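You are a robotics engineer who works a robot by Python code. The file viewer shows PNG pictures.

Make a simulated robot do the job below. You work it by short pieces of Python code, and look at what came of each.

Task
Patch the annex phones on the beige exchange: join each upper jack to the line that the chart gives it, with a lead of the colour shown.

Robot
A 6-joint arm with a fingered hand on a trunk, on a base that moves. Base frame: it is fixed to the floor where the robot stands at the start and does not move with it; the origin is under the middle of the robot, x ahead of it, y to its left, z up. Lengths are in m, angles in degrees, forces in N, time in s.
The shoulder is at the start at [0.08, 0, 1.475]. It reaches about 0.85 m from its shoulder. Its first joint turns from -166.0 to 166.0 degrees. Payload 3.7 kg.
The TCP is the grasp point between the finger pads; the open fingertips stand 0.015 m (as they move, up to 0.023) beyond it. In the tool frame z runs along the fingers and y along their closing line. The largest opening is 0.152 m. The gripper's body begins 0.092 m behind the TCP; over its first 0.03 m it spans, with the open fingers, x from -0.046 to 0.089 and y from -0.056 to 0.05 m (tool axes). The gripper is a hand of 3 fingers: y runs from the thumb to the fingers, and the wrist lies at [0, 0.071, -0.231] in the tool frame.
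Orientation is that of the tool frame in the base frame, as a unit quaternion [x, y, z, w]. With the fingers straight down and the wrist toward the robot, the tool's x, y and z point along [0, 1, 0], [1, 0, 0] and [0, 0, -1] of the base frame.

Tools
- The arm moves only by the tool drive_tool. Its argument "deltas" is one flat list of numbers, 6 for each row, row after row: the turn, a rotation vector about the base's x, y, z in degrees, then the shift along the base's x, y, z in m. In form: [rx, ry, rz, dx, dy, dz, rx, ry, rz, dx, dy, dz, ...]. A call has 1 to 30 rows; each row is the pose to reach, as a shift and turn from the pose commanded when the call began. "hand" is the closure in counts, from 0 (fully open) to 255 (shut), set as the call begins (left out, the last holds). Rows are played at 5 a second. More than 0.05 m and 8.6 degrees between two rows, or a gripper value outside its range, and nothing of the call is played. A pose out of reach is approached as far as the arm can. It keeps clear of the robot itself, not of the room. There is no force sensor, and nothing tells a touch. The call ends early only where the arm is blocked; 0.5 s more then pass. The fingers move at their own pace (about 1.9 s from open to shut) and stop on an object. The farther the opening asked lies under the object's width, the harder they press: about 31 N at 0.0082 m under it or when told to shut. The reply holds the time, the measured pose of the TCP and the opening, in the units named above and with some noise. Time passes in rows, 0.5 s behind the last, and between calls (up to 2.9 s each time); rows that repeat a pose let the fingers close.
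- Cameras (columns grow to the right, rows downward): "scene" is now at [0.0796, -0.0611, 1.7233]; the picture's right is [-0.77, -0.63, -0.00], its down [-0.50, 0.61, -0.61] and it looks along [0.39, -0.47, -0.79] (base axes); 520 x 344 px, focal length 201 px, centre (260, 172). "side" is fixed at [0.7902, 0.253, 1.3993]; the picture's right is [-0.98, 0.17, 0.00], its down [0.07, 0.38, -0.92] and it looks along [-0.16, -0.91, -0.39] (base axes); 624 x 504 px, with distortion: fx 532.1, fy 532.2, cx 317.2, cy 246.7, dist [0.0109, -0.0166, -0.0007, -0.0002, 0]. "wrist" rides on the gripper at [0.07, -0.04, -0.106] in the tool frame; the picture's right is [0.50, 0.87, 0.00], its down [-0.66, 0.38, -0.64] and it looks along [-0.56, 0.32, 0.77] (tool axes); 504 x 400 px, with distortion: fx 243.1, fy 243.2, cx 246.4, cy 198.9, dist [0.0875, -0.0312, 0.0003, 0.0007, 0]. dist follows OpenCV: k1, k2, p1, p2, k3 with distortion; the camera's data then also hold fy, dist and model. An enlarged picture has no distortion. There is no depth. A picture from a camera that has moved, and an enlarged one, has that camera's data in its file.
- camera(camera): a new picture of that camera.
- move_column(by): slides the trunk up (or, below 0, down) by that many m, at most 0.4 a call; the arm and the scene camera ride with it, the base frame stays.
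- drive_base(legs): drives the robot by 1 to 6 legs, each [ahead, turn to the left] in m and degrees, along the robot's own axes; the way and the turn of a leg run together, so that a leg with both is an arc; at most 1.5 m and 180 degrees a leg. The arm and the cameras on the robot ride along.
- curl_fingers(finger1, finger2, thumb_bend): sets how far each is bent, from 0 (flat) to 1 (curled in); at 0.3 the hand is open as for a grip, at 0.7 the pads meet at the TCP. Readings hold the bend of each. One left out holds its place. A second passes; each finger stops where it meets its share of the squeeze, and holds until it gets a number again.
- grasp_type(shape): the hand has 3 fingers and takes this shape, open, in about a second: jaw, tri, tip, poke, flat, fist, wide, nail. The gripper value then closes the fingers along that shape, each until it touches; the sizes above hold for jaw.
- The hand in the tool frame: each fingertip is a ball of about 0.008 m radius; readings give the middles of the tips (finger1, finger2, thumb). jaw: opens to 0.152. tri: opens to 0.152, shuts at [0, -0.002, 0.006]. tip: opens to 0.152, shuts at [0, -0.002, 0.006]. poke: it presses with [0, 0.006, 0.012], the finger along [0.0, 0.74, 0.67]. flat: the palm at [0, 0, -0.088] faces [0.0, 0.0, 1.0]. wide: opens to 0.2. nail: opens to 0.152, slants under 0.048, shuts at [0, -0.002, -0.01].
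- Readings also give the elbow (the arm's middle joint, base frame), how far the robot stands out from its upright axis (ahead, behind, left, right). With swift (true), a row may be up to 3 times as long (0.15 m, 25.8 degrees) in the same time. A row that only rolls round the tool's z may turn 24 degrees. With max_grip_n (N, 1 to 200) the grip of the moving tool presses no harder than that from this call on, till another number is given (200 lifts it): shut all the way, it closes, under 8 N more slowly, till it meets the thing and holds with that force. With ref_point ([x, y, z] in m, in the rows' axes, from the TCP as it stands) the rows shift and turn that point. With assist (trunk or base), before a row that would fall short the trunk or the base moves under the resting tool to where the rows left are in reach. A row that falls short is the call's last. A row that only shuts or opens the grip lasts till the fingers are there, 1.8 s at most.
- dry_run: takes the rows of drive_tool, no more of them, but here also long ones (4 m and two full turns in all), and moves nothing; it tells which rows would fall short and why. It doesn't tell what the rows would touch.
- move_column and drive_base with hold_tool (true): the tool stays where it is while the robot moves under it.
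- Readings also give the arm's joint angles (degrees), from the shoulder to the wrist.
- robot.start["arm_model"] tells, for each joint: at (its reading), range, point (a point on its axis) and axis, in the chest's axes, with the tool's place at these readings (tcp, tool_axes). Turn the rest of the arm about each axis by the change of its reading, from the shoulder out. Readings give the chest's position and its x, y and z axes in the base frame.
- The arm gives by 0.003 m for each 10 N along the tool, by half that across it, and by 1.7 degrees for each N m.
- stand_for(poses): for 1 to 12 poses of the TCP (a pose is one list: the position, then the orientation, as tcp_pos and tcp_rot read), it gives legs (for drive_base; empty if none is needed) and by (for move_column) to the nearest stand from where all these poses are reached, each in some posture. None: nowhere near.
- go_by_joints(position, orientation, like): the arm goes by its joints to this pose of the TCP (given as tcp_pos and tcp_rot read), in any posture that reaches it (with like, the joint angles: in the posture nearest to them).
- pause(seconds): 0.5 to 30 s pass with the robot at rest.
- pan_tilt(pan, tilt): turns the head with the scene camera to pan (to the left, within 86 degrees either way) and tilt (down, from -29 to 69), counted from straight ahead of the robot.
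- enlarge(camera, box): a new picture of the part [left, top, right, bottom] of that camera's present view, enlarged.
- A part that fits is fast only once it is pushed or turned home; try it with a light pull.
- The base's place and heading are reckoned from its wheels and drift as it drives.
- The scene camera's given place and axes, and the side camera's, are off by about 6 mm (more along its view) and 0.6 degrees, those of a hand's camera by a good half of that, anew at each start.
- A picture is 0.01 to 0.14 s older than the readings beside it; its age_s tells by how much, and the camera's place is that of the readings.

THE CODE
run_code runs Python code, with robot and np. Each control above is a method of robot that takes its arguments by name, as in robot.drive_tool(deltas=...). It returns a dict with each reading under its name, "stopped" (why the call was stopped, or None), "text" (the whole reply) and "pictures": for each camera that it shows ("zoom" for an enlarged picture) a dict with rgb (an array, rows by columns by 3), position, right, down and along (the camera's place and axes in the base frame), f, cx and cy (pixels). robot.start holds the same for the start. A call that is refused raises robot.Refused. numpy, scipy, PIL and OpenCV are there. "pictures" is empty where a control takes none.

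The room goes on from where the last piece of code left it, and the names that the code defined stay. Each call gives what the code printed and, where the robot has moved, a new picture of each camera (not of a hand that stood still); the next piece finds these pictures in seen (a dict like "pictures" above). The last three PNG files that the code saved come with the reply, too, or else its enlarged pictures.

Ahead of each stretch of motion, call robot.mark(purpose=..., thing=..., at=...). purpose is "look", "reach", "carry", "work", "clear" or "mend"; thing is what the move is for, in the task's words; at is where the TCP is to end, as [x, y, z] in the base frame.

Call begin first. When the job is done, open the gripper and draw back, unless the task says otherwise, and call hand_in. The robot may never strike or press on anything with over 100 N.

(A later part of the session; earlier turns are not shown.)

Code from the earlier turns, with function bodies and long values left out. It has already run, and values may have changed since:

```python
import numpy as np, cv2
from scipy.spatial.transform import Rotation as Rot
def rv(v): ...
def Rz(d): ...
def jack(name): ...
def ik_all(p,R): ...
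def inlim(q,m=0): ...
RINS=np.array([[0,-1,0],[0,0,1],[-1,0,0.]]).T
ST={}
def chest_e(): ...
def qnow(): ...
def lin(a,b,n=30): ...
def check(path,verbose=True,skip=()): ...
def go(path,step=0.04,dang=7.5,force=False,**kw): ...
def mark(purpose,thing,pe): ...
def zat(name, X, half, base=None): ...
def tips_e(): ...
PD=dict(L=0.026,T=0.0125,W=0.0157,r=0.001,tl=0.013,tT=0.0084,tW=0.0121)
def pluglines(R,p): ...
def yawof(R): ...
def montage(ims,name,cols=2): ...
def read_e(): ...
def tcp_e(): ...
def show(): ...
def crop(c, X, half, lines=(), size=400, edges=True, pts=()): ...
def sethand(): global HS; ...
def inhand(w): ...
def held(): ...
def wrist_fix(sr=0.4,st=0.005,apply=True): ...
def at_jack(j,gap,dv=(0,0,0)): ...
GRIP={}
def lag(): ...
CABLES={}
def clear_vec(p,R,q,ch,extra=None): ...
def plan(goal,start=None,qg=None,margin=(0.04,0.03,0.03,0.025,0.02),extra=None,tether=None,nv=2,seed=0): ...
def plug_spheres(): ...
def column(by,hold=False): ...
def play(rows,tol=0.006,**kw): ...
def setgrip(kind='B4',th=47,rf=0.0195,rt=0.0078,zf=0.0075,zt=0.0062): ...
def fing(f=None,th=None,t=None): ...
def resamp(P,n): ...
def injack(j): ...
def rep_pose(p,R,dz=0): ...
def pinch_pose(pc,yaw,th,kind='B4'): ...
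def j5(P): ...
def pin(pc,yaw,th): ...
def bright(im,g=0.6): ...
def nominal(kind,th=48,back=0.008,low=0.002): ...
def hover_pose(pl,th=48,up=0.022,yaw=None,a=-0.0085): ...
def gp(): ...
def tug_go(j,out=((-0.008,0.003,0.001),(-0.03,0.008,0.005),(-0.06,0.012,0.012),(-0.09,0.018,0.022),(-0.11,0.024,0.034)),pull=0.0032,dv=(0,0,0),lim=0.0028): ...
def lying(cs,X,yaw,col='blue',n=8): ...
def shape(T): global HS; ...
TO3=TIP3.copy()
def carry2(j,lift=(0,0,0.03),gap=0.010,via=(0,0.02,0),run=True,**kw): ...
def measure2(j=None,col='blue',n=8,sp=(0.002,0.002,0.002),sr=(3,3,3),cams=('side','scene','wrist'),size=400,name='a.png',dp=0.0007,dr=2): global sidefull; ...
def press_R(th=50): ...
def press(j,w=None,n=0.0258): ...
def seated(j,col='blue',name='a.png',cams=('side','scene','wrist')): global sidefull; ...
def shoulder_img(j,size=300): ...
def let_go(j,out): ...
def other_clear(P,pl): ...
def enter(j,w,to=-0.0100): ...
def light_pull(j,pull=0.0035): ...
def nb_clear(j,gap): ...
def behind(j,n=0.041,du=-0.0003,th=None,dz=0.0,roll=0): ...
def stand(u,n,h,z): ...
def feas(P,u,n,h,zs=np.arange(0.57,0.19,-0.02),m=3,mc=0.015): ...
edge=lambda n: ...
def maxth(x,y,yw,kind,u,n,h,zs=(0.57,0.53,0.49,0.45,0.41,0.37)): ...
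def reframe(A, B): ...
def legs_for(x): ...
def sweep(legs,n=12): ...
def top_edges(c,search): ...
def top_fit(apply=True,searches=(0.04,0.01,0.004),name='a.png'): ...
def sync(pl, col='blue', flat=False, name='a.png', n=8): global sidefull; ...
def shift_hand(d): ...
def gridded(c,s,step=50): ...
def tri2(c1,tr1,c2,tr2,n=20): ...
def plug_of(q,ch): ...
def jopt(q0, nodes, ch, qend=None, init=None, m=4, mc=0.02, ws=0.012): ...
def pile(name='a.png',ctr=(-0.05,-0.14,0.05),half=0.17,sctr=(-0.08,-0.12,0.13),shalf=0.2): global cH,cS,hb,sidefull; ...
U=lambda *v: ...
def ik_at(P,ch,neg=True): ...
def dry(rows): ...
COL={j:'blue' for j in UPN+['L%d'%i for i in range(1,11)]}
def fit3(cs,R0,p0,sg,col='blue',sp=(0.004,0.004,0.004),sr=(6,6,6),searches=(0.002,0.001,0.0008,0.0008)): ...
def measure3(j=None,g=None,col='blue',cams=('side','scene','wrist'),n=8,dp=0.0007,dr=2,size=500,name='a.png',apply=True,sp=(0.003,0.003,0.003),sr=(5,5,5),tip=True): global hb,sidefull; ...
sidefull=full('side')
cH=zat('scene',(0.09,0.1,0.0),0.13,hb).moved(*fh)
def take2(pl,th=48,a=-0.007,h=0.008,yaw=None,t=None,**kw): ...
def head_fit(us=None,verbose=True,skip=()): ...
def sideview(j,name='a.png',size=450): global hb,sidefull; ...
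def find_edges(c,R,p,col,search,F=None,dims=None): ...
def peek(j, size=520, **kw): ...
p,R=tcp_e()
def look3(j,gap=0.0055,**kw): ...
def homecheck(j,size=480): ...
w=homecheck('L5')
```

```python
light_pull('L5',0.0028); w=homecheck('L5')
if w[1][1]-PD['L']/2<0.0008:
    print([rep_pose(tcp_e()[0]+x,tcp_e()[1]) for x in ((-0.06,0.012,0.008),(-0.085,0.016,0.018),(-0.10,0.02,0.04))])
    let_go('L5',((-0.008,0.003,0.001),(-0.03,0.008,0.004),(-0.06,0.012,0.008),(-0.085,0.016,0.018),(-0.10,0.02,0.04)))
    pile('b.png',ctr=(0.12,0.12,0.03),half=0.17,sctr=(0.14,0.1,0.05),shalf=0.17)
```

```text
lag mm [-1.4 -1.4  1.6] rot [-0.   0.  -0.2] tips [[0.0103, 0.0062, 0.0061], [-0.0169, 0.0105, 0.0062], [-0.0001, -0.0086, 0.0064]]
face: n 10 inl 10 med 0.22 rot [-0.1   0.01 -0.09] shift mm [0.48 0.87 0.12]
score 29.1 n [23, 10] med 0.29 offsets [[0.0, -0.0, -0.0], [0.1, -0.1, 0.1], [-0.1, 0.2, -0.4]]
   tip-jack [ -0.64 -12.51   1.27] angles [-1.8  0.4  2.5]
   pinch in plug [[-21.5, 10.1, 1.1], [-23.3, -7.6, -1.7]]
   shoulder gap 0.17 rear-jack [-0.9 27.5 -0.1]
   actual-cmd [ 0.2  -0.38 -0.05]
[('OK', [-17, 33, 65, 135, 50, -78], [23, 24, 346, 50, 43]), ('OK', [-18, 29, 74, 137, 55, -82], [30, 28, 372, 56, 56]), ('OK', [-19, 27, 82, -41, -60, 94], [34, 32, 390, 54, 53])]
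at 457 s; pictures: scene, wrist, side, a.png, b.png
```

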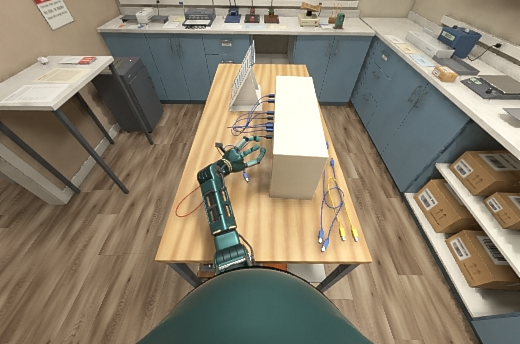

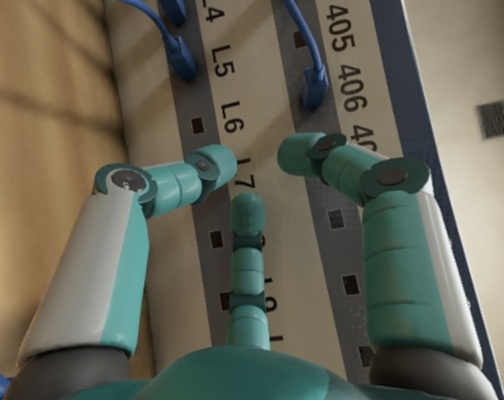

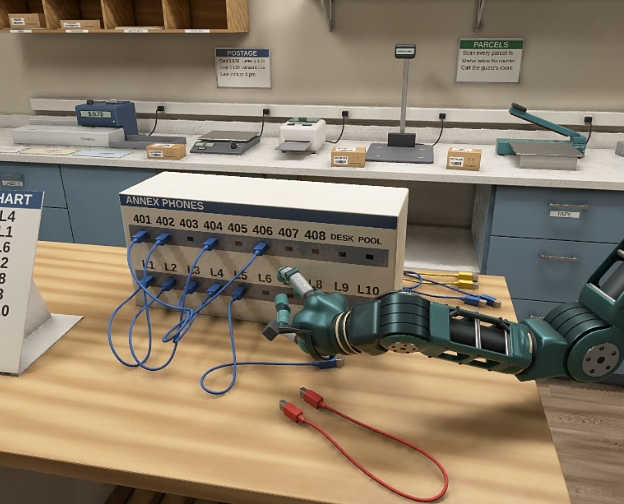

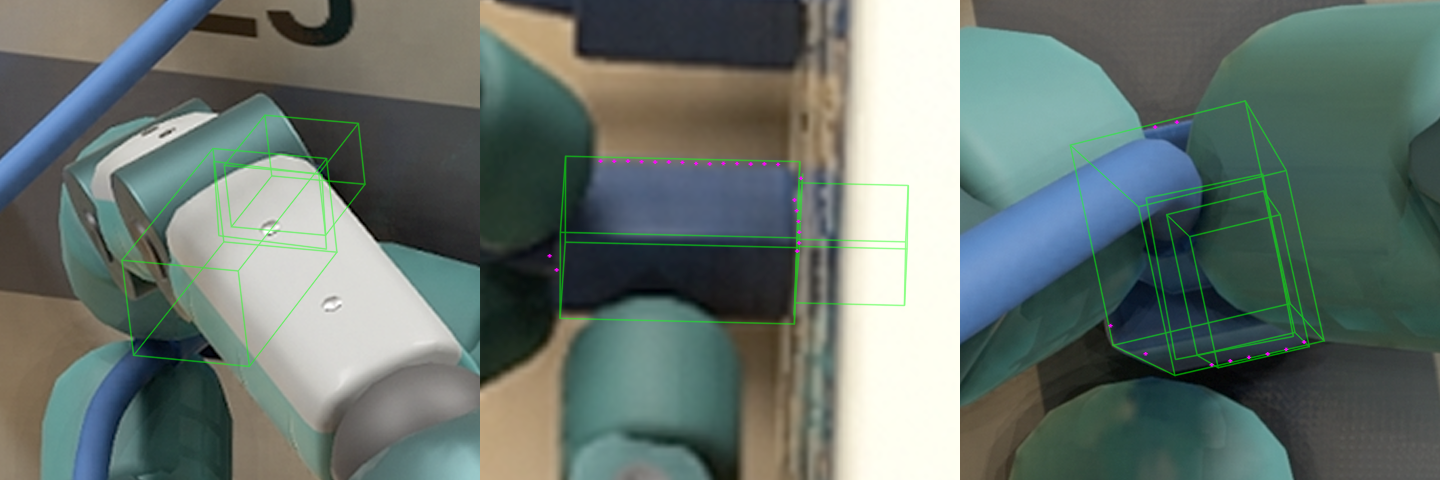

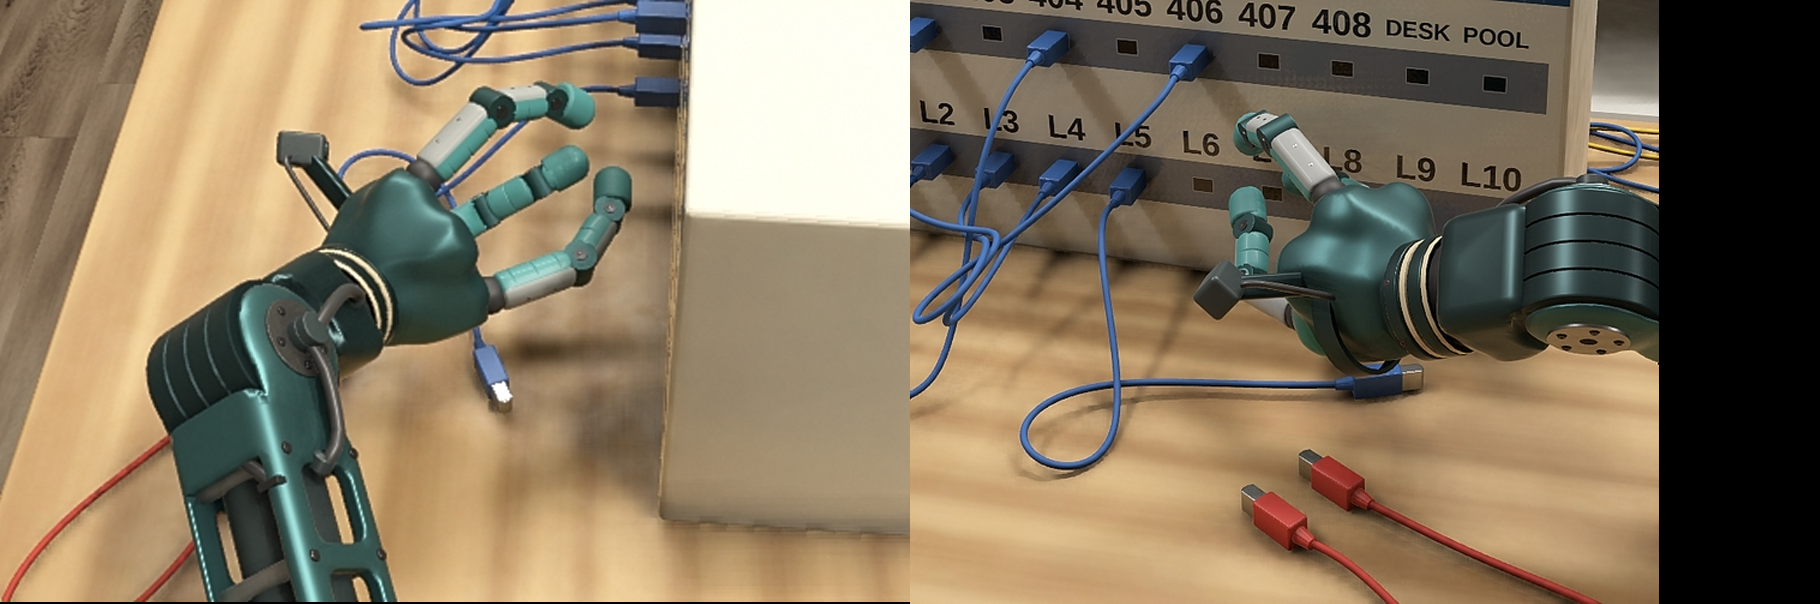

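```python
b,fh=head_fit(); hb=b.moved(*fh)
X=cH.on(492/1.75,373/1.75,0.007); print(X)
def locate(X,yaw,col='blue',cams=('side','scene'),flat=False,name='a.png',n=10):
    cs=[];sg=[]
    if 'side' in cams: cs.append(zat('side',X,0.03,sidefull)); sg.append(0.0003)
    if 'scene' in cams: cs.append(zat('scene',X,0.03,hb).moved(hb.R,hb.t)); sg.append(0.002)
    R0=Rz(yaw)@(rv([np.pi/2,0,0]) if flat else np.eye(3)); p0=np.array([X[0],X[1],(PD['T'] if flat else PD['W'])/2]); rng=np.random.default_rng(0); best=None
    for k in range(n):
        o=fit3(cs,Rz(rng.normal()*5*(k>0))@R0,p0+np.r_[rng.normal(size=2)*0.002*(k>0),0],sg,col,(0.01,0.0006,0.01) if flat else (0.01,0.01,0.0006),(3,15,3) if flat else (3,3,15),searches=(0.005,0.003,0.0015,0.001,0.0008))
        if best is None or o[0]>best[0]: best=o
    sc,w,off,cm,ST['lastE'],med=best; print('score',round(sc,1),'med',round(med,2),w[1],'yaw',round(yawof(w[0]),1),'tilt',Rot.from_matrix(Rz(yawof(w[0])).T@w[0]).as_rotvec(degrees=True).round(1),'off',(off*1e3).round(1).tolist())
    if name: montage([crop(c,w[1],0.03,pluglines(*w),size=400) for c in cm],name,cols=3)
    return w
pf=locate(X,-158)
Rc,tc=chest_e(); S3=(tc[0],tc[1],yawof(Rc)); print(tc)
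X=pf[1]-pf[0][:,0]*0.008; shape(TO3)
for th in (46,40,35,30,25,20,10): print(th,feas(pinch_pose([X[0],X[1],0.009],yawof(pf[0]),th,'B3'),*S3,m=2,mc=0.01))
for yw in (-130,-115,-100,-85): print(yw,[(th,feas(pinch_pose([0.07,0.13,0.009],yw,th,'B3'),*S3,m=2,mc=0.01)) for th in (25,50)])
nominal('B3',46); print('408',feas(at_jack('408',-0.01),*S3)); nominal('B3',50); print('408',feas(at_jack('408',0.01),*S3)); setgrip('B4',46); sethand()
```

```text
head: top 76 0.29 plugs 243 0.7 rot [-0.13 -0.04  0.12] shift [ 0.9  1.5 -2.5 -0.2]
[0.089  0.0956 0.007 ]
score 113.9 med 0.6 [0.0865 0.1012 0.0077] yaw -155.1 tilt [ 2.8 -0.2  0. ] off [[0.0, -0.1, -0.2], [-1.7, 4.0, 1.9]]
[-0.5209  0.0065  0.3835]
46   .  
40   .  
35   .  
30   .  
25 21-39
20 21-47
10 21-55
-130 [(25, '45-49'), (50, '  .  ')]
-115 [(25, '21-29'), (50, '  .  ')]
-100 [(25, '23-55'), (50, '21-39')]
-85 [(25, '25-57'), (50, '23-47')]
408 41-57
408 39-55
at 457 s; pictures: a.png
```

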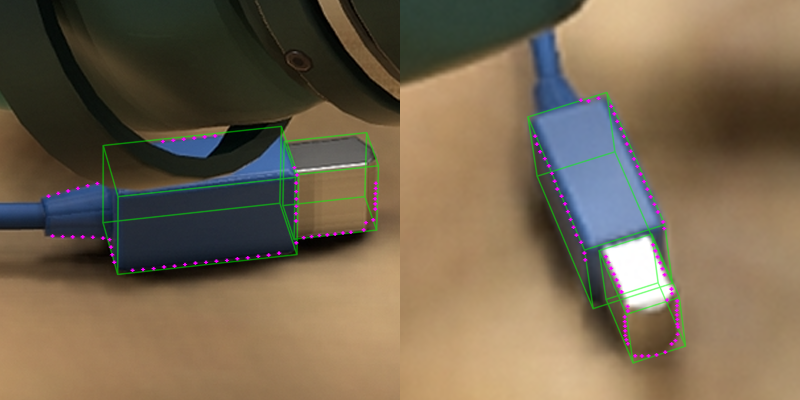

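```python
def chz(z): Rc,tc=chest_e(); return (Rc,np.r_[tc[:2],z])
for z in (0.42,):
  for (x,y,yw,th) in [(X[0],X[1],-155,20),(X[0],X[1],-155,10),(0.085,0.11,-140,20),(0.08,0.11,-125,20),(0.075,0.11,-110,20),(0.07,0.11,-95,20),(0.07,0.11,-80,20),(0.07,0.11,-80,35),(0.07,0.11,-80,50),(0.07,0.11,-60,50)]:
    for kind in ('B3','B4'):
        P=pinch_pose([x,y,0.009],yw,th,kind); ch=chz(z)
        print(kind,yw,th,[(np.round(q).astype(int).tolist(),inlim(q)) for q in ik_all(ch[0].T@(P[0]-ch[1]),ch[0].T@P[1])][-1:],end=' ')
    print()
nominal('B3',48); print(ik_at(at_jack('408',0.005),chz(0.42))); setgrip('B4',46); print(qnow())
```

```text
B3 -155 20 [([-10, 56, 41, -23, -83, -149], True)] B4 -155 20 [([-3, 64, 24, 27, -87, 119], True)] 
B3 -155 10 [([-9, 45, 64, -20, -85, -150], True)] B4 -155 10 [([-2, 49, 57, 30, -94, 122], True)] 
B3 -140 20 [([-11, 50, 53, -19, -84, -164], True)] B4 -140 20 [([-5, 61, 29, 26, -95, 108], True)] 
B3 -125 20 [([-11, 46, 61, -13, -84, -179], False)] B4 -125 20 [([-6, 59, 33, 25, -103, 97], True)] 
B3 -110 20 [([-11, 43, 68, -7, -85, 167], True)] B4 -110 20 [([-8, 57, 39, 22, -112, 85], True)] 
B3 -95 20 [([-11, 40, 74, 0, -87, 152], True)] B4 -95 20 [([-9, 54, 45, 18, -119, 72], False)] 
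B3 -80 20 [([-10, 38, 77, 7, -89, 138], True)] B4 -80 20 [([-10, 52, 49, 13, -125, 57], False)] 
B3 -80 35 [([-17, 39, 72, -10, -87, 139], True)] B4 -80 35 [([-16, 54, 41, -1, -120, 61], False)] 
B3 -80 50 [([-24, 41, 61, -26, -83, 142], True)] B4 -80 50 [] 
B3 -60 50 [([-23, 31, 80, -17, -84, 120], True)] B4 -60 50 [([-23, 43, 56, -24, -123, 43], False)] 
[ -20.2251   19.0879   81.4281 -115.1304  -43.333  -127.903 ]
[-19.2  26.5  82.9 -40.9 -60.1  93.8]
at 457 s; pictures: none, as the robot has not moved
```

```python
shape(TO3)
for z in (0.40,0.42):
  for (x,y,yw,th) in [(X[0],X[1],-155,22),(0.06,0.10,-155,30),(0.03,0.10,-155,38),(0.0,0.10,-155,46),(-0.015,0.10,-155,50),(-0.03,0.1,-155,50),(-0.015,0.1,-170,50),(-0.015,0.1,-145,50)]:
    P=pinch_pose([x,y,0.009],yw,th,'B3'); q=ik_at(P,chz(z)); print(z,round(x,3),yw,th,None if q is None else (np.round(q).astype(int).tolist(),(clear_vec(*P,q,chz(z))*1e3).round().tolist()))
sethand()
```

```text
0.4 0.094 -155 22 ([-10, 59, 39, -23, -85, -150], [1.0, 12.0, 375.0, 56.0, 43.0])
0.4 0.06 -155 30 ([-11, 58, 38, -25, -92, -152], [1.0, 14.0, 386.0, 76.0, 57.0])
0.4 0.03 -155 38 ([-12, 60, 32, -26, -95, -152], [1.0, 20.0, 395.0, 93.0, 69.0])
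0.4 0.0 -155 46 ([-13, 62, 23, -27, -97, -151], [1.0, 26.0, 402.0, 112.0, 83.0])
0.4 -0.015 -155 50 None
0.4 -0.03 -155 50 ([-14, 55, 37, -28, -107, -156], [0.0, 29.0, 419.0, 134.0, 103.0])
0.4 -0.015 -170 50 None
0.4 -0.015 -145 50 ([-16, 57, 33, -30, -101, -162], [0.0, 47.0, 422.0, 117.0, 110.0])
0.42 0.094 -155 22 ([-10, 59, 34, -23, -81, -148], [1.0, 12.0, 375.0, 56.0, 43.0])
0.42 0.06 -155 30 ([-11, 59, 32, -25, -87, -150], [1.0, 14.0, 386.0, 76.0, 57.0])
0.42 0.03 -155 38 ([-12, 62, 22, -26, -89, -149], [1.0, 20.0, 395.0, 93.0, 69.0])
0.42 0.0 -155 46 None
0.42 -0.015 -155 50 None
0.42 -0.03 -155 50 ([-14, 56, 29, -28, -102, -153], [0.0, 29.0, 419.0, 134.0, 103.0])
0.42 -0.015 -170 50 None
0.42 -0.015 -145 50 ([-16, 59, 23, -29, -95, -158], [0.0, 47.0, 422.0, 117.0, 110.0])
at 457 s; pictures: none, as the robot has not moved
```

```python
setgrip('B3',22); Hv=hover_pose(pf,22,up=0.024)
mark('reach','free plug of the blue lead in L5',Hv[0]-[0,0,0.024])
fing(f=0.59,th=0.66,t=0.82); print(ST['r']['bend'],ST['r']['fingertips'])
column(0.41-chest_e()[1][2])
CABLES['E']=resamp([[0.271,0.04,0.0625],[0.26,0.09,0.05],[0.23,0.14,0.02],[0.215,0.2,0.012],[0.245,0.215,0.01],[0.265,0.18,0.008],[0.22,0.145,0.004]],20)
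qg=ik_at(Hv,chest_e()); print(qg,qnow())
path=plan(Hv,qg=qg,margin=(0.035,0.03,0.03,0.025,0.015),nv=3); ok,best=check(path)
if ok and min(best.values())>0.009:
    go(path,dang=8.4); fing(th=0.70); show()
    f=wrist_fix(sr=0.2,st=0.004); b,fh=head_fit(verbose=False)
    w=measure3(None,pf,size=450,sp=(0.003,0.003,0.001),sr=(2,1,3),cams=('side','wrist')); print(w[1],yawof(w[0]))
```

```text
[0.81, 0.59, 0.66] [[-0.0079, -0.004, -0.0109], [-0.0245, 0.014, 0.0058], [-0.0001, -0.016, 0.0059]]
[  -9.4888   60.3558   38.111   -23.0314  -86.386  -150.3619] [-19.2  26.6  82.8 -41.  -60.1  93.9]
plan len 0.25 clear(table,exch,chart,plugs,cables) [ 22.  12. 320.  41.  15.] mid [ 35.  45. 320.  41.  15.] tcp lo [0.1  0.06 0.04] hi [0.21 0.15 0.13]
ok qmin [ -19.   27.   38.  -41.  -92. -150.] qmax [ -9.  60.  83. -23. -61.  91.] end [  -9.   60.   38.  -23.  -86. -150.] jump 3.8 {'table': 22, 'exch': 12, 'chart': 320, 'plugs': 41}
ok qmin [ -19.   27.   38.  -41.  -92. -150.] qmax [ -9.  60.  83. -23. -61.  91.] end [  -9.   60.   38.  -23.  -86. -150.] jump 3.8 {'table': 22, 'exch': 12, 'chart': 320, 'plugs': 41}
t 466.7 cmd [0.0993 0.0973 0.0398] read-cmd mm [-0.8 -0.5  0.6] 0.3 q [  -9.6   60.1   38.5  -23.2  -86.4 -150. ] bend [0.82, 0.59, 0.7] tips [[-0.0093, -0.0051, -0.0117], [-0.0245, 0.014, 0.0058], [-0.0007, -0.0093, 0.0071]]
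score 109.8 n [75, 60] med 0.59 offsets [[0.1, -0.0, -0.0], [-0.5, 0.1, 0.5]]
   pinch in plug [[-13.3, 13.3, 23.8], [-15.4, -19.8, 26.4]]
[0.0868 0.1001 0.007 ] -155.04243414924238
at 467 s; pictures: scene, wrist, side, a.png
```

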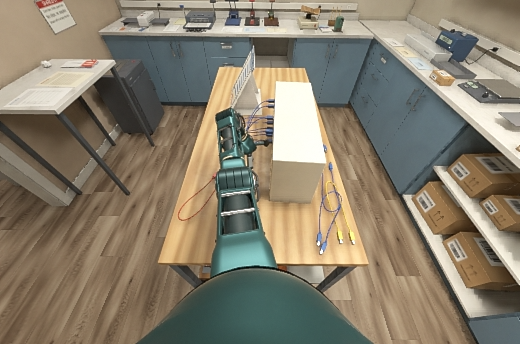

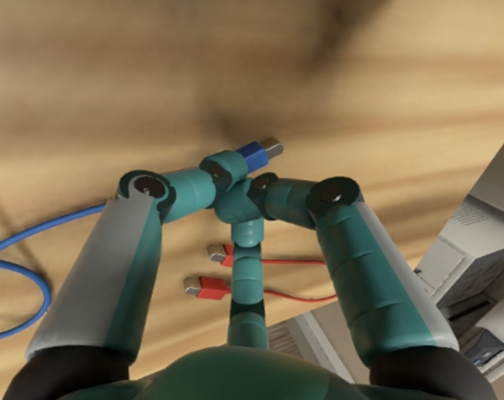

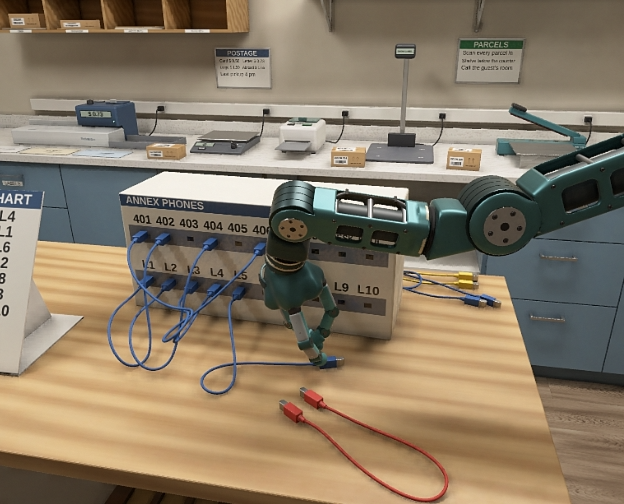

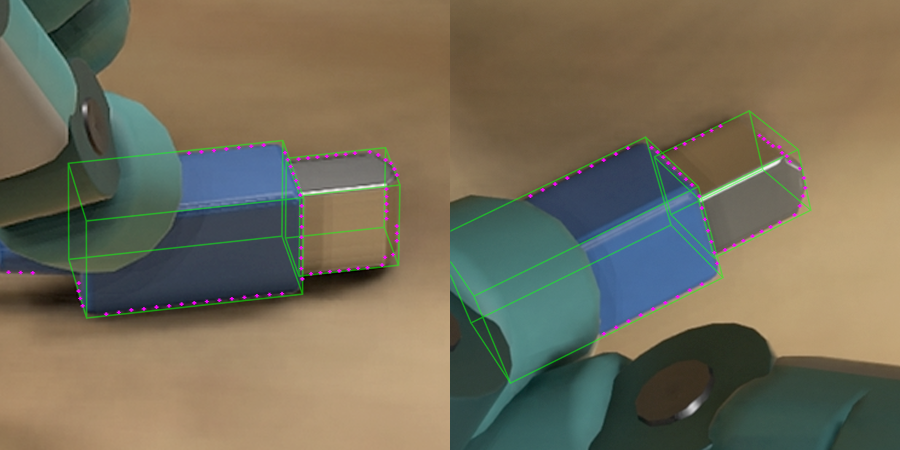

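```python
pl=(Rz(yawof(w[0])),w[1].copy())
take2(pl,th=22,a=-0.0065,h=0.0095,max_grip_n=6)
def slide_pivot(to,yaw1,th1,h=0.0085,n=8,th0=None,run=True):
    p,R=tcp_e(); G0=GRIP['G']; pc=p+R@G0[1]; y0=yawof(held()[0]); th0=GRIP['th'] if th0 is None else th0; rows=[]
    for s in np.linspace(0,1,n+1)[1:]:
        e=s*s*(3-2*s); k=min(1,s*4)
        rows.append(pinch_pose([pc[0]+(to[0]-pc[0])*e,pc[1]+(to[1]-pc[1])*e,pc[2]+(h-pc[2])*k],y0+(yaw1-y0)*e,th0+(th1-th0)*e,GRIP['kind']))
    ok,_=check(lin(tcp_e(),rows[0],3)+rows)
    if ok and run:
        play(rows); lag(); g=ST['G']; old=GRIP['G']; rel=old[0].T@(g[1]-old[1]); setgrip(GRIP['kind'],th1); G=GRIP['G']; ST['G']=(G[0],G[1]+G[0]@rel)
    return ok
T=np.array(ST['r']['fingertips'])
if np.linalg.norm(T[1]-T[2])<0.0275:
    mark('carry','free plug of the blue lead to jack 408',jack('408')+[0,0.03,0])
    slide_pivot((-0.04,0.11),-148,49,h=0.0088,n=9)
    w=measure3(None,size=450,dr=4,n=10,dp=0.0015,sp=(0.004,0.004,0.002),sr=(5,10,5),cams=('side','wrist')); print(w[1],yawof(w[0]),Rot.from_matrix(held()[0].T@w[0]).as_rotvec(degrees=True).round(1))
```

```text
ok qmin [  -9.   58.   38.  -23.  -87. -151.] qmax [  -9.   59.   41.  -23.  -84. -150.] end [  -9.   58.   38.  -23.  -84. -150.] jump 2.5 {'table': 0, 'exch': 6, 'chart': 374, 'plugs': 51}
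lag mm [0.1 0.1 0.4] rot [-0.  -0.1 -0.2] tips [[-0.0093, -0.0051, -0.0117], [-0.0245, 0.014, 0.0058], [-0.0006, -0.0083, 0.0058]]
balls (a,t,height) mm  left [-7.  13.8  9.5] right [ -9.3 -18.8  10.5] tucked [-17.5   6.4  24.6]
bend [0.82, 0.62, 0.7] [[-0.0093, -0.0051, -0.0117], [-0.02, 0.0114, 0.0079], [-0.0004, -0.009, 0.0068]] tips apart 28.3
at 469 s; pictures: scene, wrist, side
```

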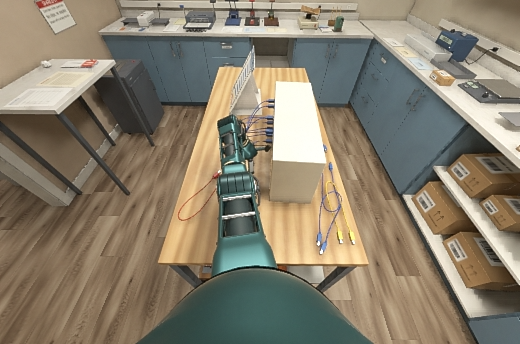

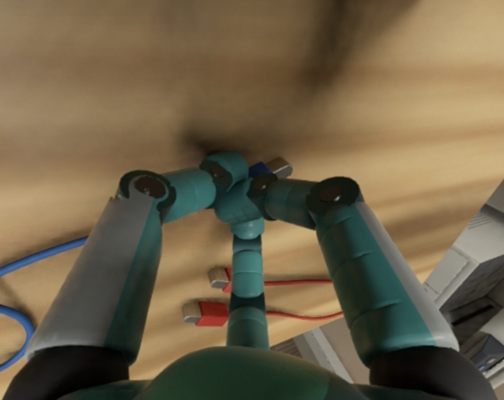

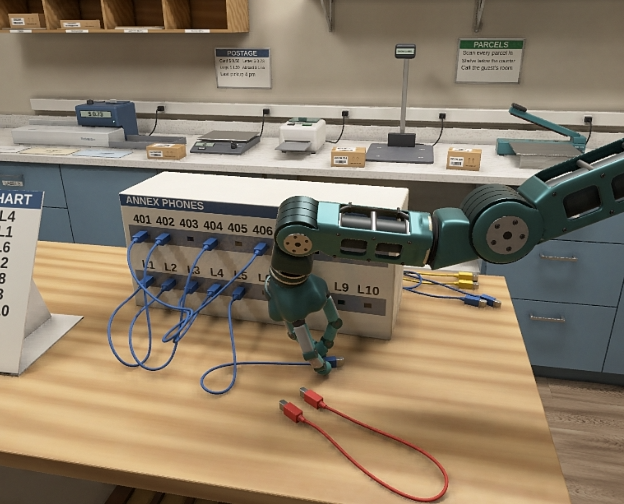

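```python
w=measure3(None,size=560,dr=2,n=6,cams=('side','scene','wrist')); print(w[1],yawof(w[0]))
print(((tips_e()-[0,0,0])*1e3).round(1))
```

```text
score 79.0 n [58, 44] med 0.62 offsets [[0.0, 0.0, -0.0], [-0.0, -0.0, 0.0], [-0.2, -0.3, 0.3]]
   pinch in plug [[-6.7, 14.2, 2.3], [-6.6, -14.1, 1.6]]
[0.0871 0.0999 0.0068] -155.5217826146081
[[105.3 101.4  24.7]
 [ 87.3 115.4   9. ]
 [ 99.1  89.7   8.6]]
at 469 s; pictures: a.png
```

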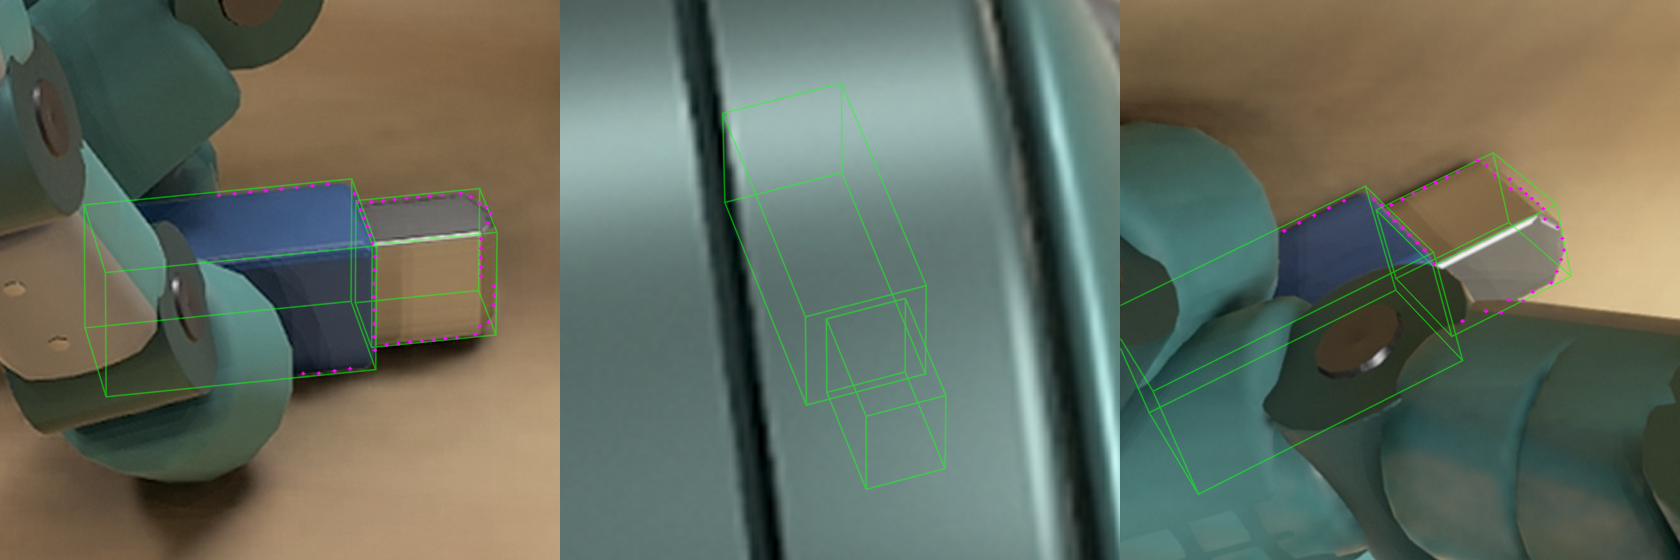

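```python
inhand(w); p,R=tcp_e(); play([(p+[0,0,0.002],R)])
fing(f=0.74,th=0.70); T=np.array(ST['r']['fingertips']); print(T.tolist(),np.linalg.norm(T[1]-T[2]))
w=measure3(None,size=560,dr=2,n=6,cams=('side','wrist')); print(w[1],yawof(w[0]))
```

```text
[[-0.0093, -0.0051, -0.0117], [-0.0193, 0.0117, 0.007], [0.0003, -0.0082, 0.0065]] 0.027935998281786893
score 78.8 n [57, 44] med 0.63 offsets [[-0.0, 0.0, -0.0], [0.2, -0.2, 0.3]]
   pinch in plug [[-6.5, 14.2, 3.2], [-6.5, -13.7, 3.7]]
[0.0868 0.0997 0.0084] -156.4241828429241
at 471 s; pictures: scene, wrist, side, a.png
```

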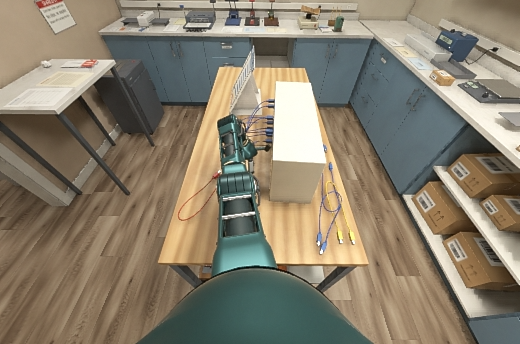

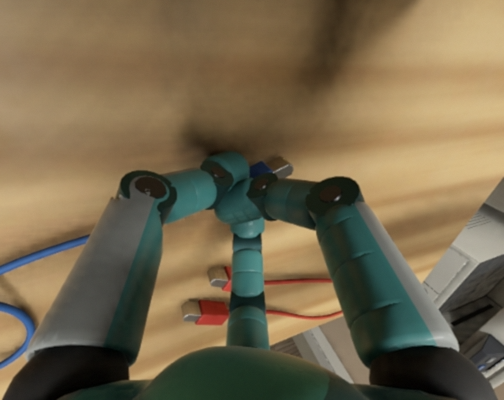

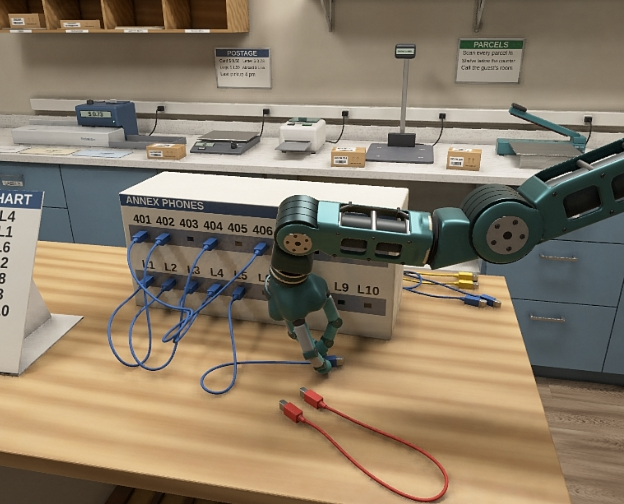

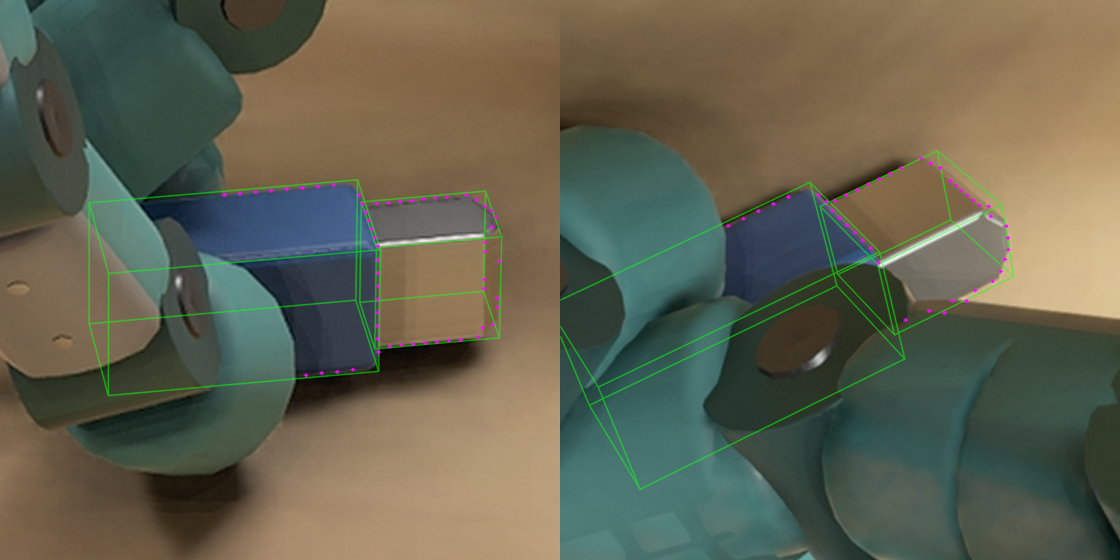

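```python
inhand(w); mark('carry','free plug of the blue lead to jack 408',jack('408')+[0,0.03,0])
slide_pivot((-0.04,0.11),-148,49,h=0.0095,n=10); print(ST['r']['fingertips'])
w=measure3(None,size=520,dr=4,n=12,dp=0.0015,sp=(0.004,0.004,0.002),sr=(5,10,5),cams=('side','wrist')); print(w[1],yawof(w[0]),Rot.from_matrix(held()[0].T@w[0]).as_rotvec(degrees=True).round(1))
```

```text
ok qmin [ -17.   49.   38.  -30. -109. -161.] qmax [  -9.   58.   48.  -23.  -85. -149.] end [ -17.   49.   48.  -30. -109. -161.] jump 3.6 {'table': 1, 'exch': 8, 'chart': 376, 'plugs': 57}
lag mm [-1.3 -1.2 -1. ] rot [-0.1 -0.4 -0.4] tips [[-0.0093, -0.0051, -0.0117], [-0.0184, 0.0113, 0.007], [-0.0004, -0.0093, 0.0071]]
[[-0.0093, -0.0051, -0.0117], [-0.0184, 0.0113, 0.007], [-0.0004, -0.0093, 0.0071]]
score 75.0 n [55, 38] med 0.78 offsets [[0.0, 0.0, -0.0], [-0.2, -0.2, 0.3]]
   pinch in plug [[-6.4, 13.7, 1.0], [-5.1, -13.6, 2.2]]
[-0.0454  0.1079  0.0076] -151.3233861063884 [-1.6 -0.7 -3.3]
at 474 s; pictures: scene, wrist, side, a.png
```

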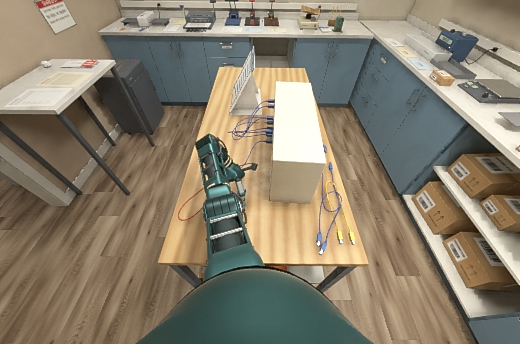

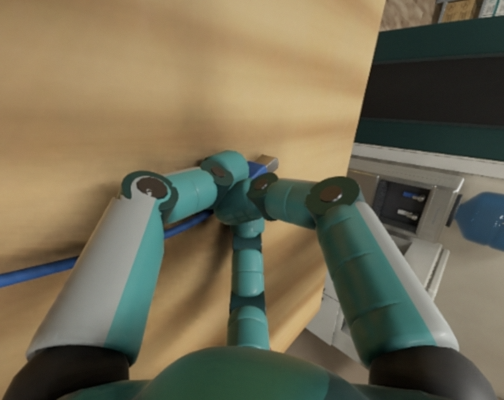

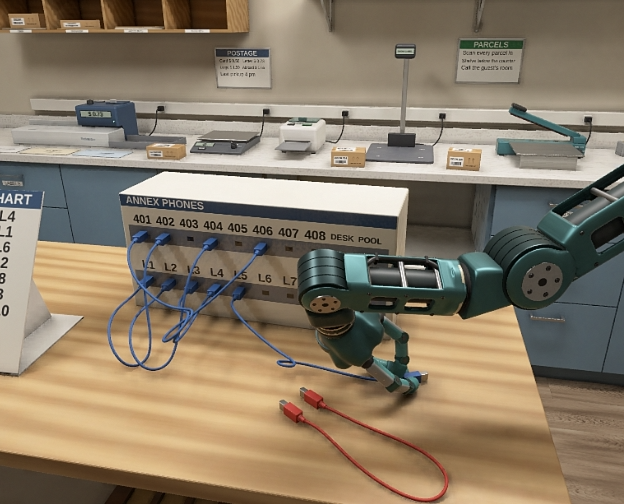

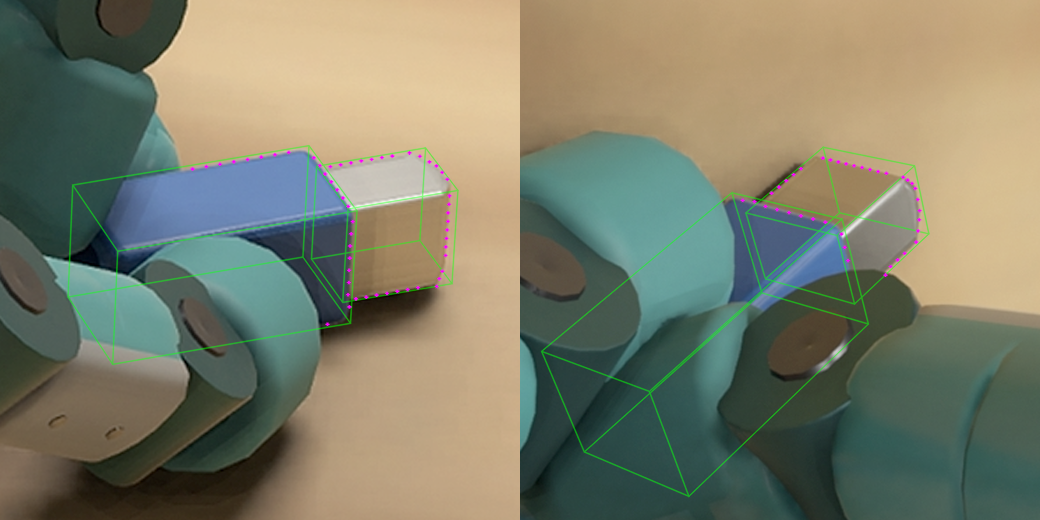

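```python
inhand(w); p,R=tcp_e(); play([(p+[0.004,0,0.004],R)],max_grip_n=200)
fing(f=0.74,th=0.70); T=np.array(ST['r']['fingertips']); print(T.tolist(),np.linalg.norm(T[1]-T[2]))
w=measure3(None,size=450,dr=3,n=10,dp=0.001,sp=(0.004,0.004,0.002),sr=(5,8,5),cams=('side','wrist')); print(w[1],Rot.from_matrix(held()[0].T@w[0]).as_rotvec(degrees=True).round(1)); inhand(w)
ST['RI']=RINS; del CABLES['E']
pre=at_jack('408',0.007); via=at_jack('408',0.022,(-0.006,0,0)); qv=ik_at(via,chest_e()); print(qv,rep_pose(*pre),rep_pose(*at_jack('408',-0.01)))
p,R=tcp_e(); up=(p+[0.012,0,0.02],R)
path=lin((p,R),up,6)+plan(via,start=up,qg=qv,extra=plug_spheres(),tether=(jack('L5')+[0,0.04,0],0.31))+lin(via,pre,8); ok,best=check(path[4:])
```

```text
[[-0.0092, -0.0048, -0.0115], [-0.0163, 0.0092, 0.008], [0.0008, -0.0111, 0.0067]] 0.026574235642817648
score 56.5 n [52, 20] med 0.52 offsets [[-0.1, -0.0, 0.1], [0.5, 0.2, -0.3]]
   pinch in plug [[-5.9, 14.0, 5.2], [-6.2, -11.9, -0.9]]
[-0.0405  0.1064  0.0106] [-14.8   0.3   6.4]
[ -22.0904   23.1136   66.6835 -135.9571  -61.2833 -102.5289] ('OK', [-20, 23, 67, -137, -60, -101], [18, 31, 428, 75, 78]) ('OK', [-18, 22, 69, -137, -58, -100], [15, 14, 432, 75, 84])
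plan len 0.20 clear(table,exch,chart,plugs,cables) [ 18.  22. 428.  83.  79.] mid [ 52.  51. 431.  97.  87.] tcp lo [-0.02  0.06  0.04] hi [0.11 0.11 0.16]
ok qmin [ -31.   23.   43. -137. -109. -162.] qmax [ -17.   54.   67.  -30.  -60. -101.] end [ -20.   23.   67. -137.  -60. -101.] jump 3.3 {'table': 18, 'exch': 31, 'chart': 428, 'plugs': 75}
at 476 s; pictures: scene, wrist, side, a.png
```

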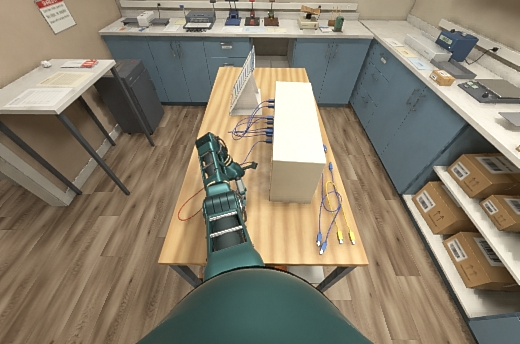

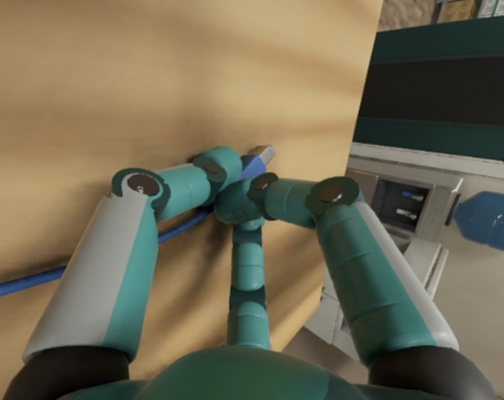

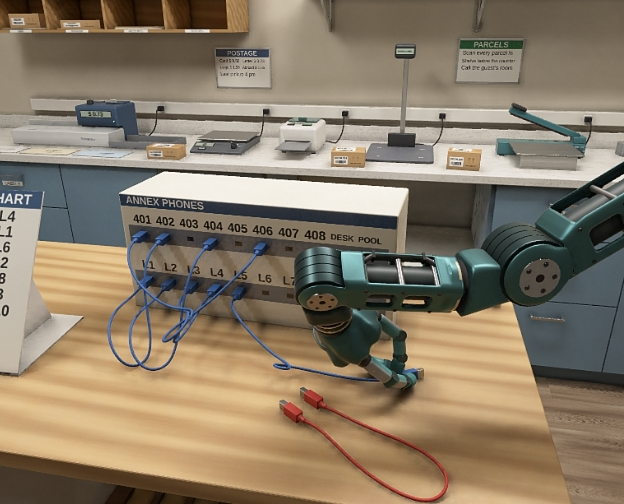

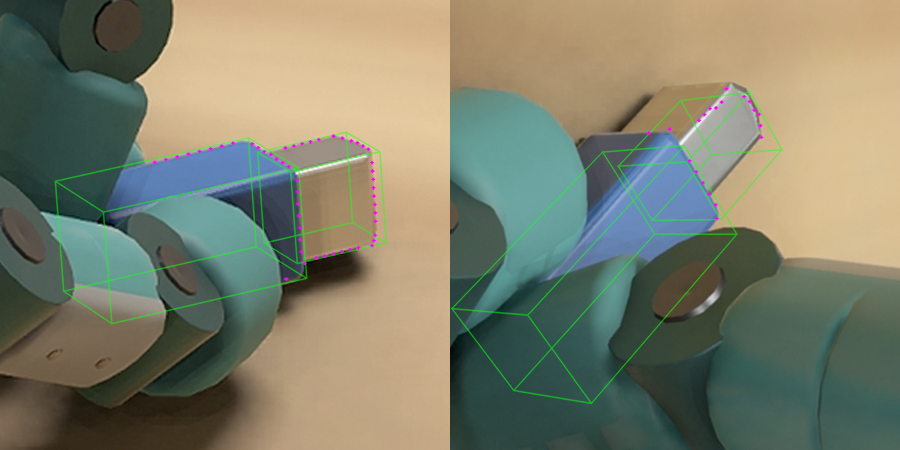

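```python
g=(w[0]@rv(np.radians([0,0,6])),w[1])
w=measure3(None,g,size=560,dr=5,n=30,dp=0.0015,sp=(0.004,0.004,0.003),sr=(10,10,10),cams=('side','wrist'),apply=False); print(w[1],yawof(w[0]),Rot.from_matrix(Rz(yawof(w[0])).T@w[0]).as_rotvec(degrees=True).round(1)); show()
```

```text
score 79.3 n [54, 39] med 0.52 offsets [[0.0, 0.0, 0.0], [-0.5, 0.0, -0.1]]
   pinch in plug [[-7.1, 11.5, 6.4], [-7.3, -14.4, 0.3]]
[-0.0403  0.104   0.0088] -145.10307711391394 [-16.2   0.1   0. ]
t 475.7 cmd [-0.0309  0.1048  0.0218] read-cmd mm [-0.4 -0.2 -1.5] 0.4 q [ -17.4   49.9   46.3  -29.8 -108.2 -160.7] bend [0.82, 0.64, 0.7] tips [[-0.0092, -0.0048, -0.0115], [-0.0163, 0.0092, 0.008], [0.0008, -0.0111, 0.0067]]
at 476 s; pictures: a.png
```

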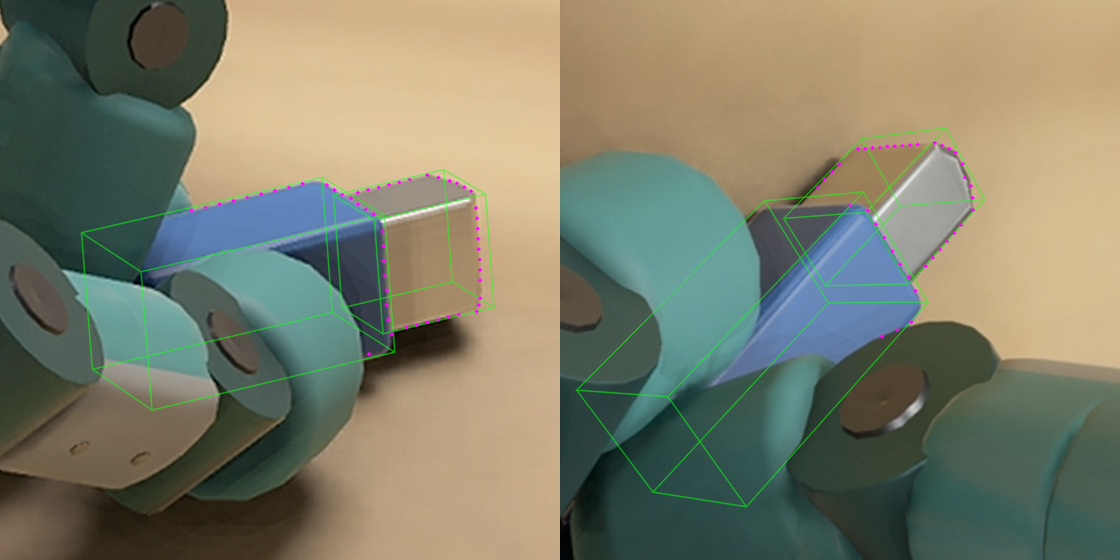

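```python
inhand(w); print((tips_e()*1e3).round(1))
mark('mend','free plug of the blue lead in the pinch',tcp_e()[0]-[0,0,0.0045])
p,R=tcp_e(); play([(p,R),(p+[0,0,-0.0025],R),(p+[0,0,-0.0048],R)],max_grip_n=5); lag()
g=(Rz(yawof(w[0])),np.r_[w[1][:2],0.0072])
w=measure3(None,g,size=560,dr=5,n=14,dp=0.001,sp=(0.004,0.004,0.002),sr=(10,5,10),cams=('side','wrist'),apply=False); print(w[1],yawof(w[0]),Rot.from_matrix(Rz(yawof(w[0])).T@w[0]).as_rotvec(degrees=True).round(1))
```

```text
[[-19.2 114.9  21.9]
 [-42.2 119.4  13.1]
 [-27.2  97.5  11.7]]
lag mm [-0.9 -0.6  2.2] rot [-0.2 -0.3 -0.3] tips [[-0.0092, -0.0048, -0.0115], [-0.0159, 0.0096, 0.0074], [0.0008, -0.0111, 0.0067]]
score 75.4 n [53, 46] med 0.77 offsets [[0.1, 0.1, -0.1], [-0.6, -0.8, 1.3]]
   pinch in plug [[-6.1, 12.4, 1.7], [-7.4, -14.0, -0.8]]
[-0.0396  0.1039  0.0074] -143.0768048703501 [-10.1   0.6   0.1]
at 477 s; pictures: scene, wrist, side, a.png
```

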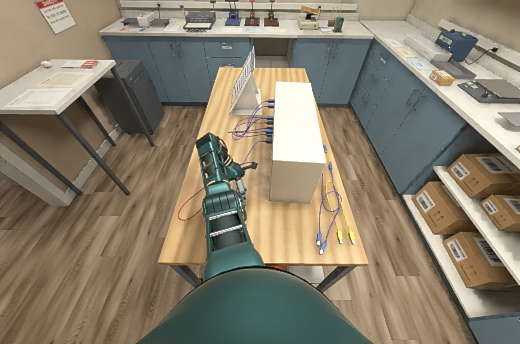

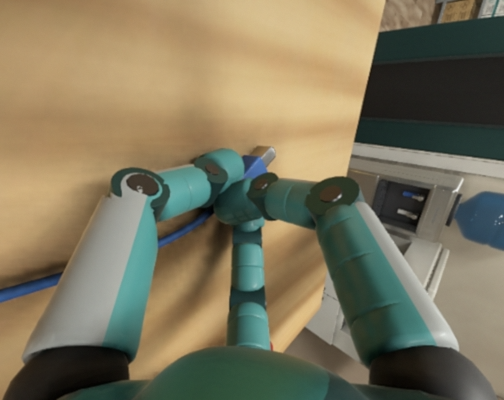

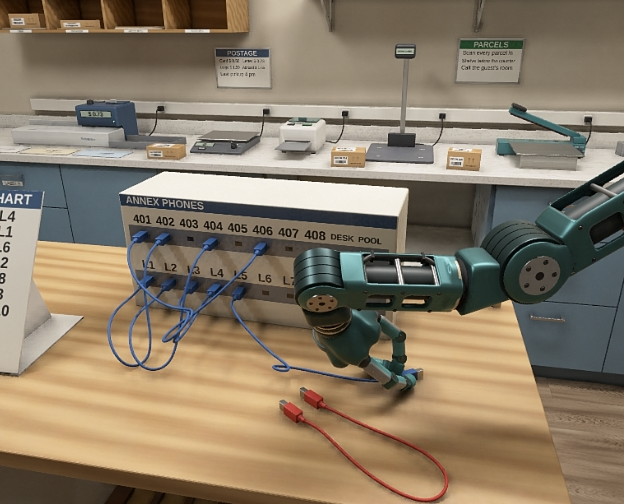

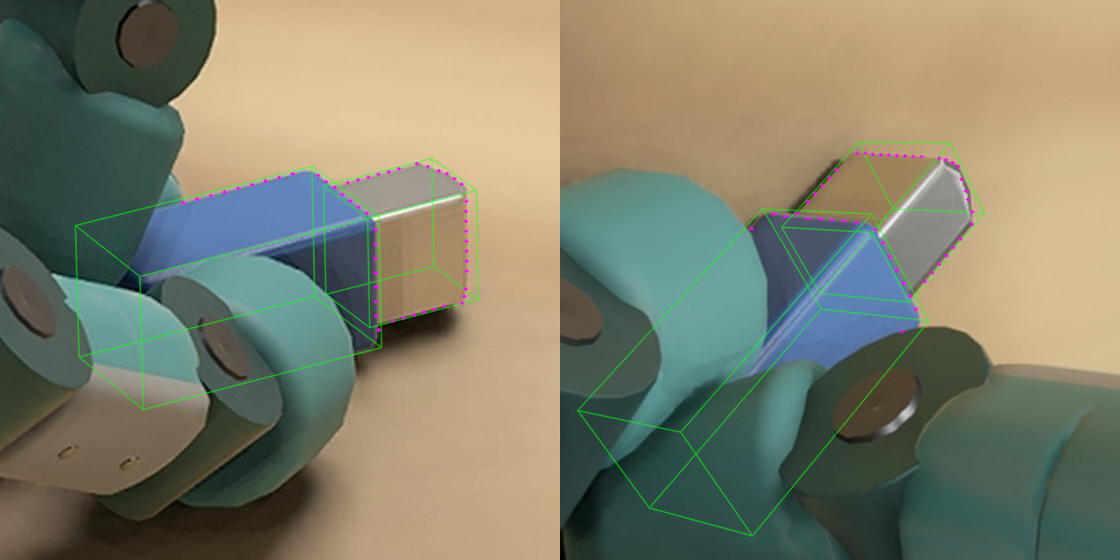

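```python
inhand(w); p,R=tcp_e(); play([(p+[0,0,0.001],R)],max_grip_n=200)
fing(f=0.76,th=0.705,t=0.82); T=np.array(ST['r']['fingertips']); print(ST['r']['bend'],T.tolist(),np.linalg.norm(T[1]-T[2])); lag()
w=measure3(None,w,size=560,dr=4,n=14,dp=0.001,sp=(0.004,0.004,0.002),sr=(10,5,10),cams=('side','wrist')); print(w[1],yawof(w[0]),Rot.from_matrix(Rz(yawof(w[0])).T@w[0]).as_rotvec(degrees=True).round(1))
```

```text
[0.82, 0.65, 0.69] [[-0.0092, -0.0048, -0.0115], [-0.0137, 0.0083, 0.0072], [0.0008, -0.0111, 0.0067]] 0.02422519349767923
lag mm [-1.2 -0.2  1.2] rot [-0.2 -0.3 -0.2] tips [[-0.0092, -0.0048, -0.0115], [-0.0137, 0.0083, 0.0072], [0.0008, -0.0111, 0.0067]]
score 77.6 n [53, 45] med 0.73 offsets [[0.0, 0.0, -0.1], [-0.4, -0.4, 0.6]]
   pinch in plug [[-6.0, 12.8, 2.9], [-5.3, -11.3, 1.7]]
[-0.0399  0.1048  0.0079] -146.3818527926436 [-9.3 -0.7 -0.1]
at 479 s; pictures: scene, wrist, side, a.png
```

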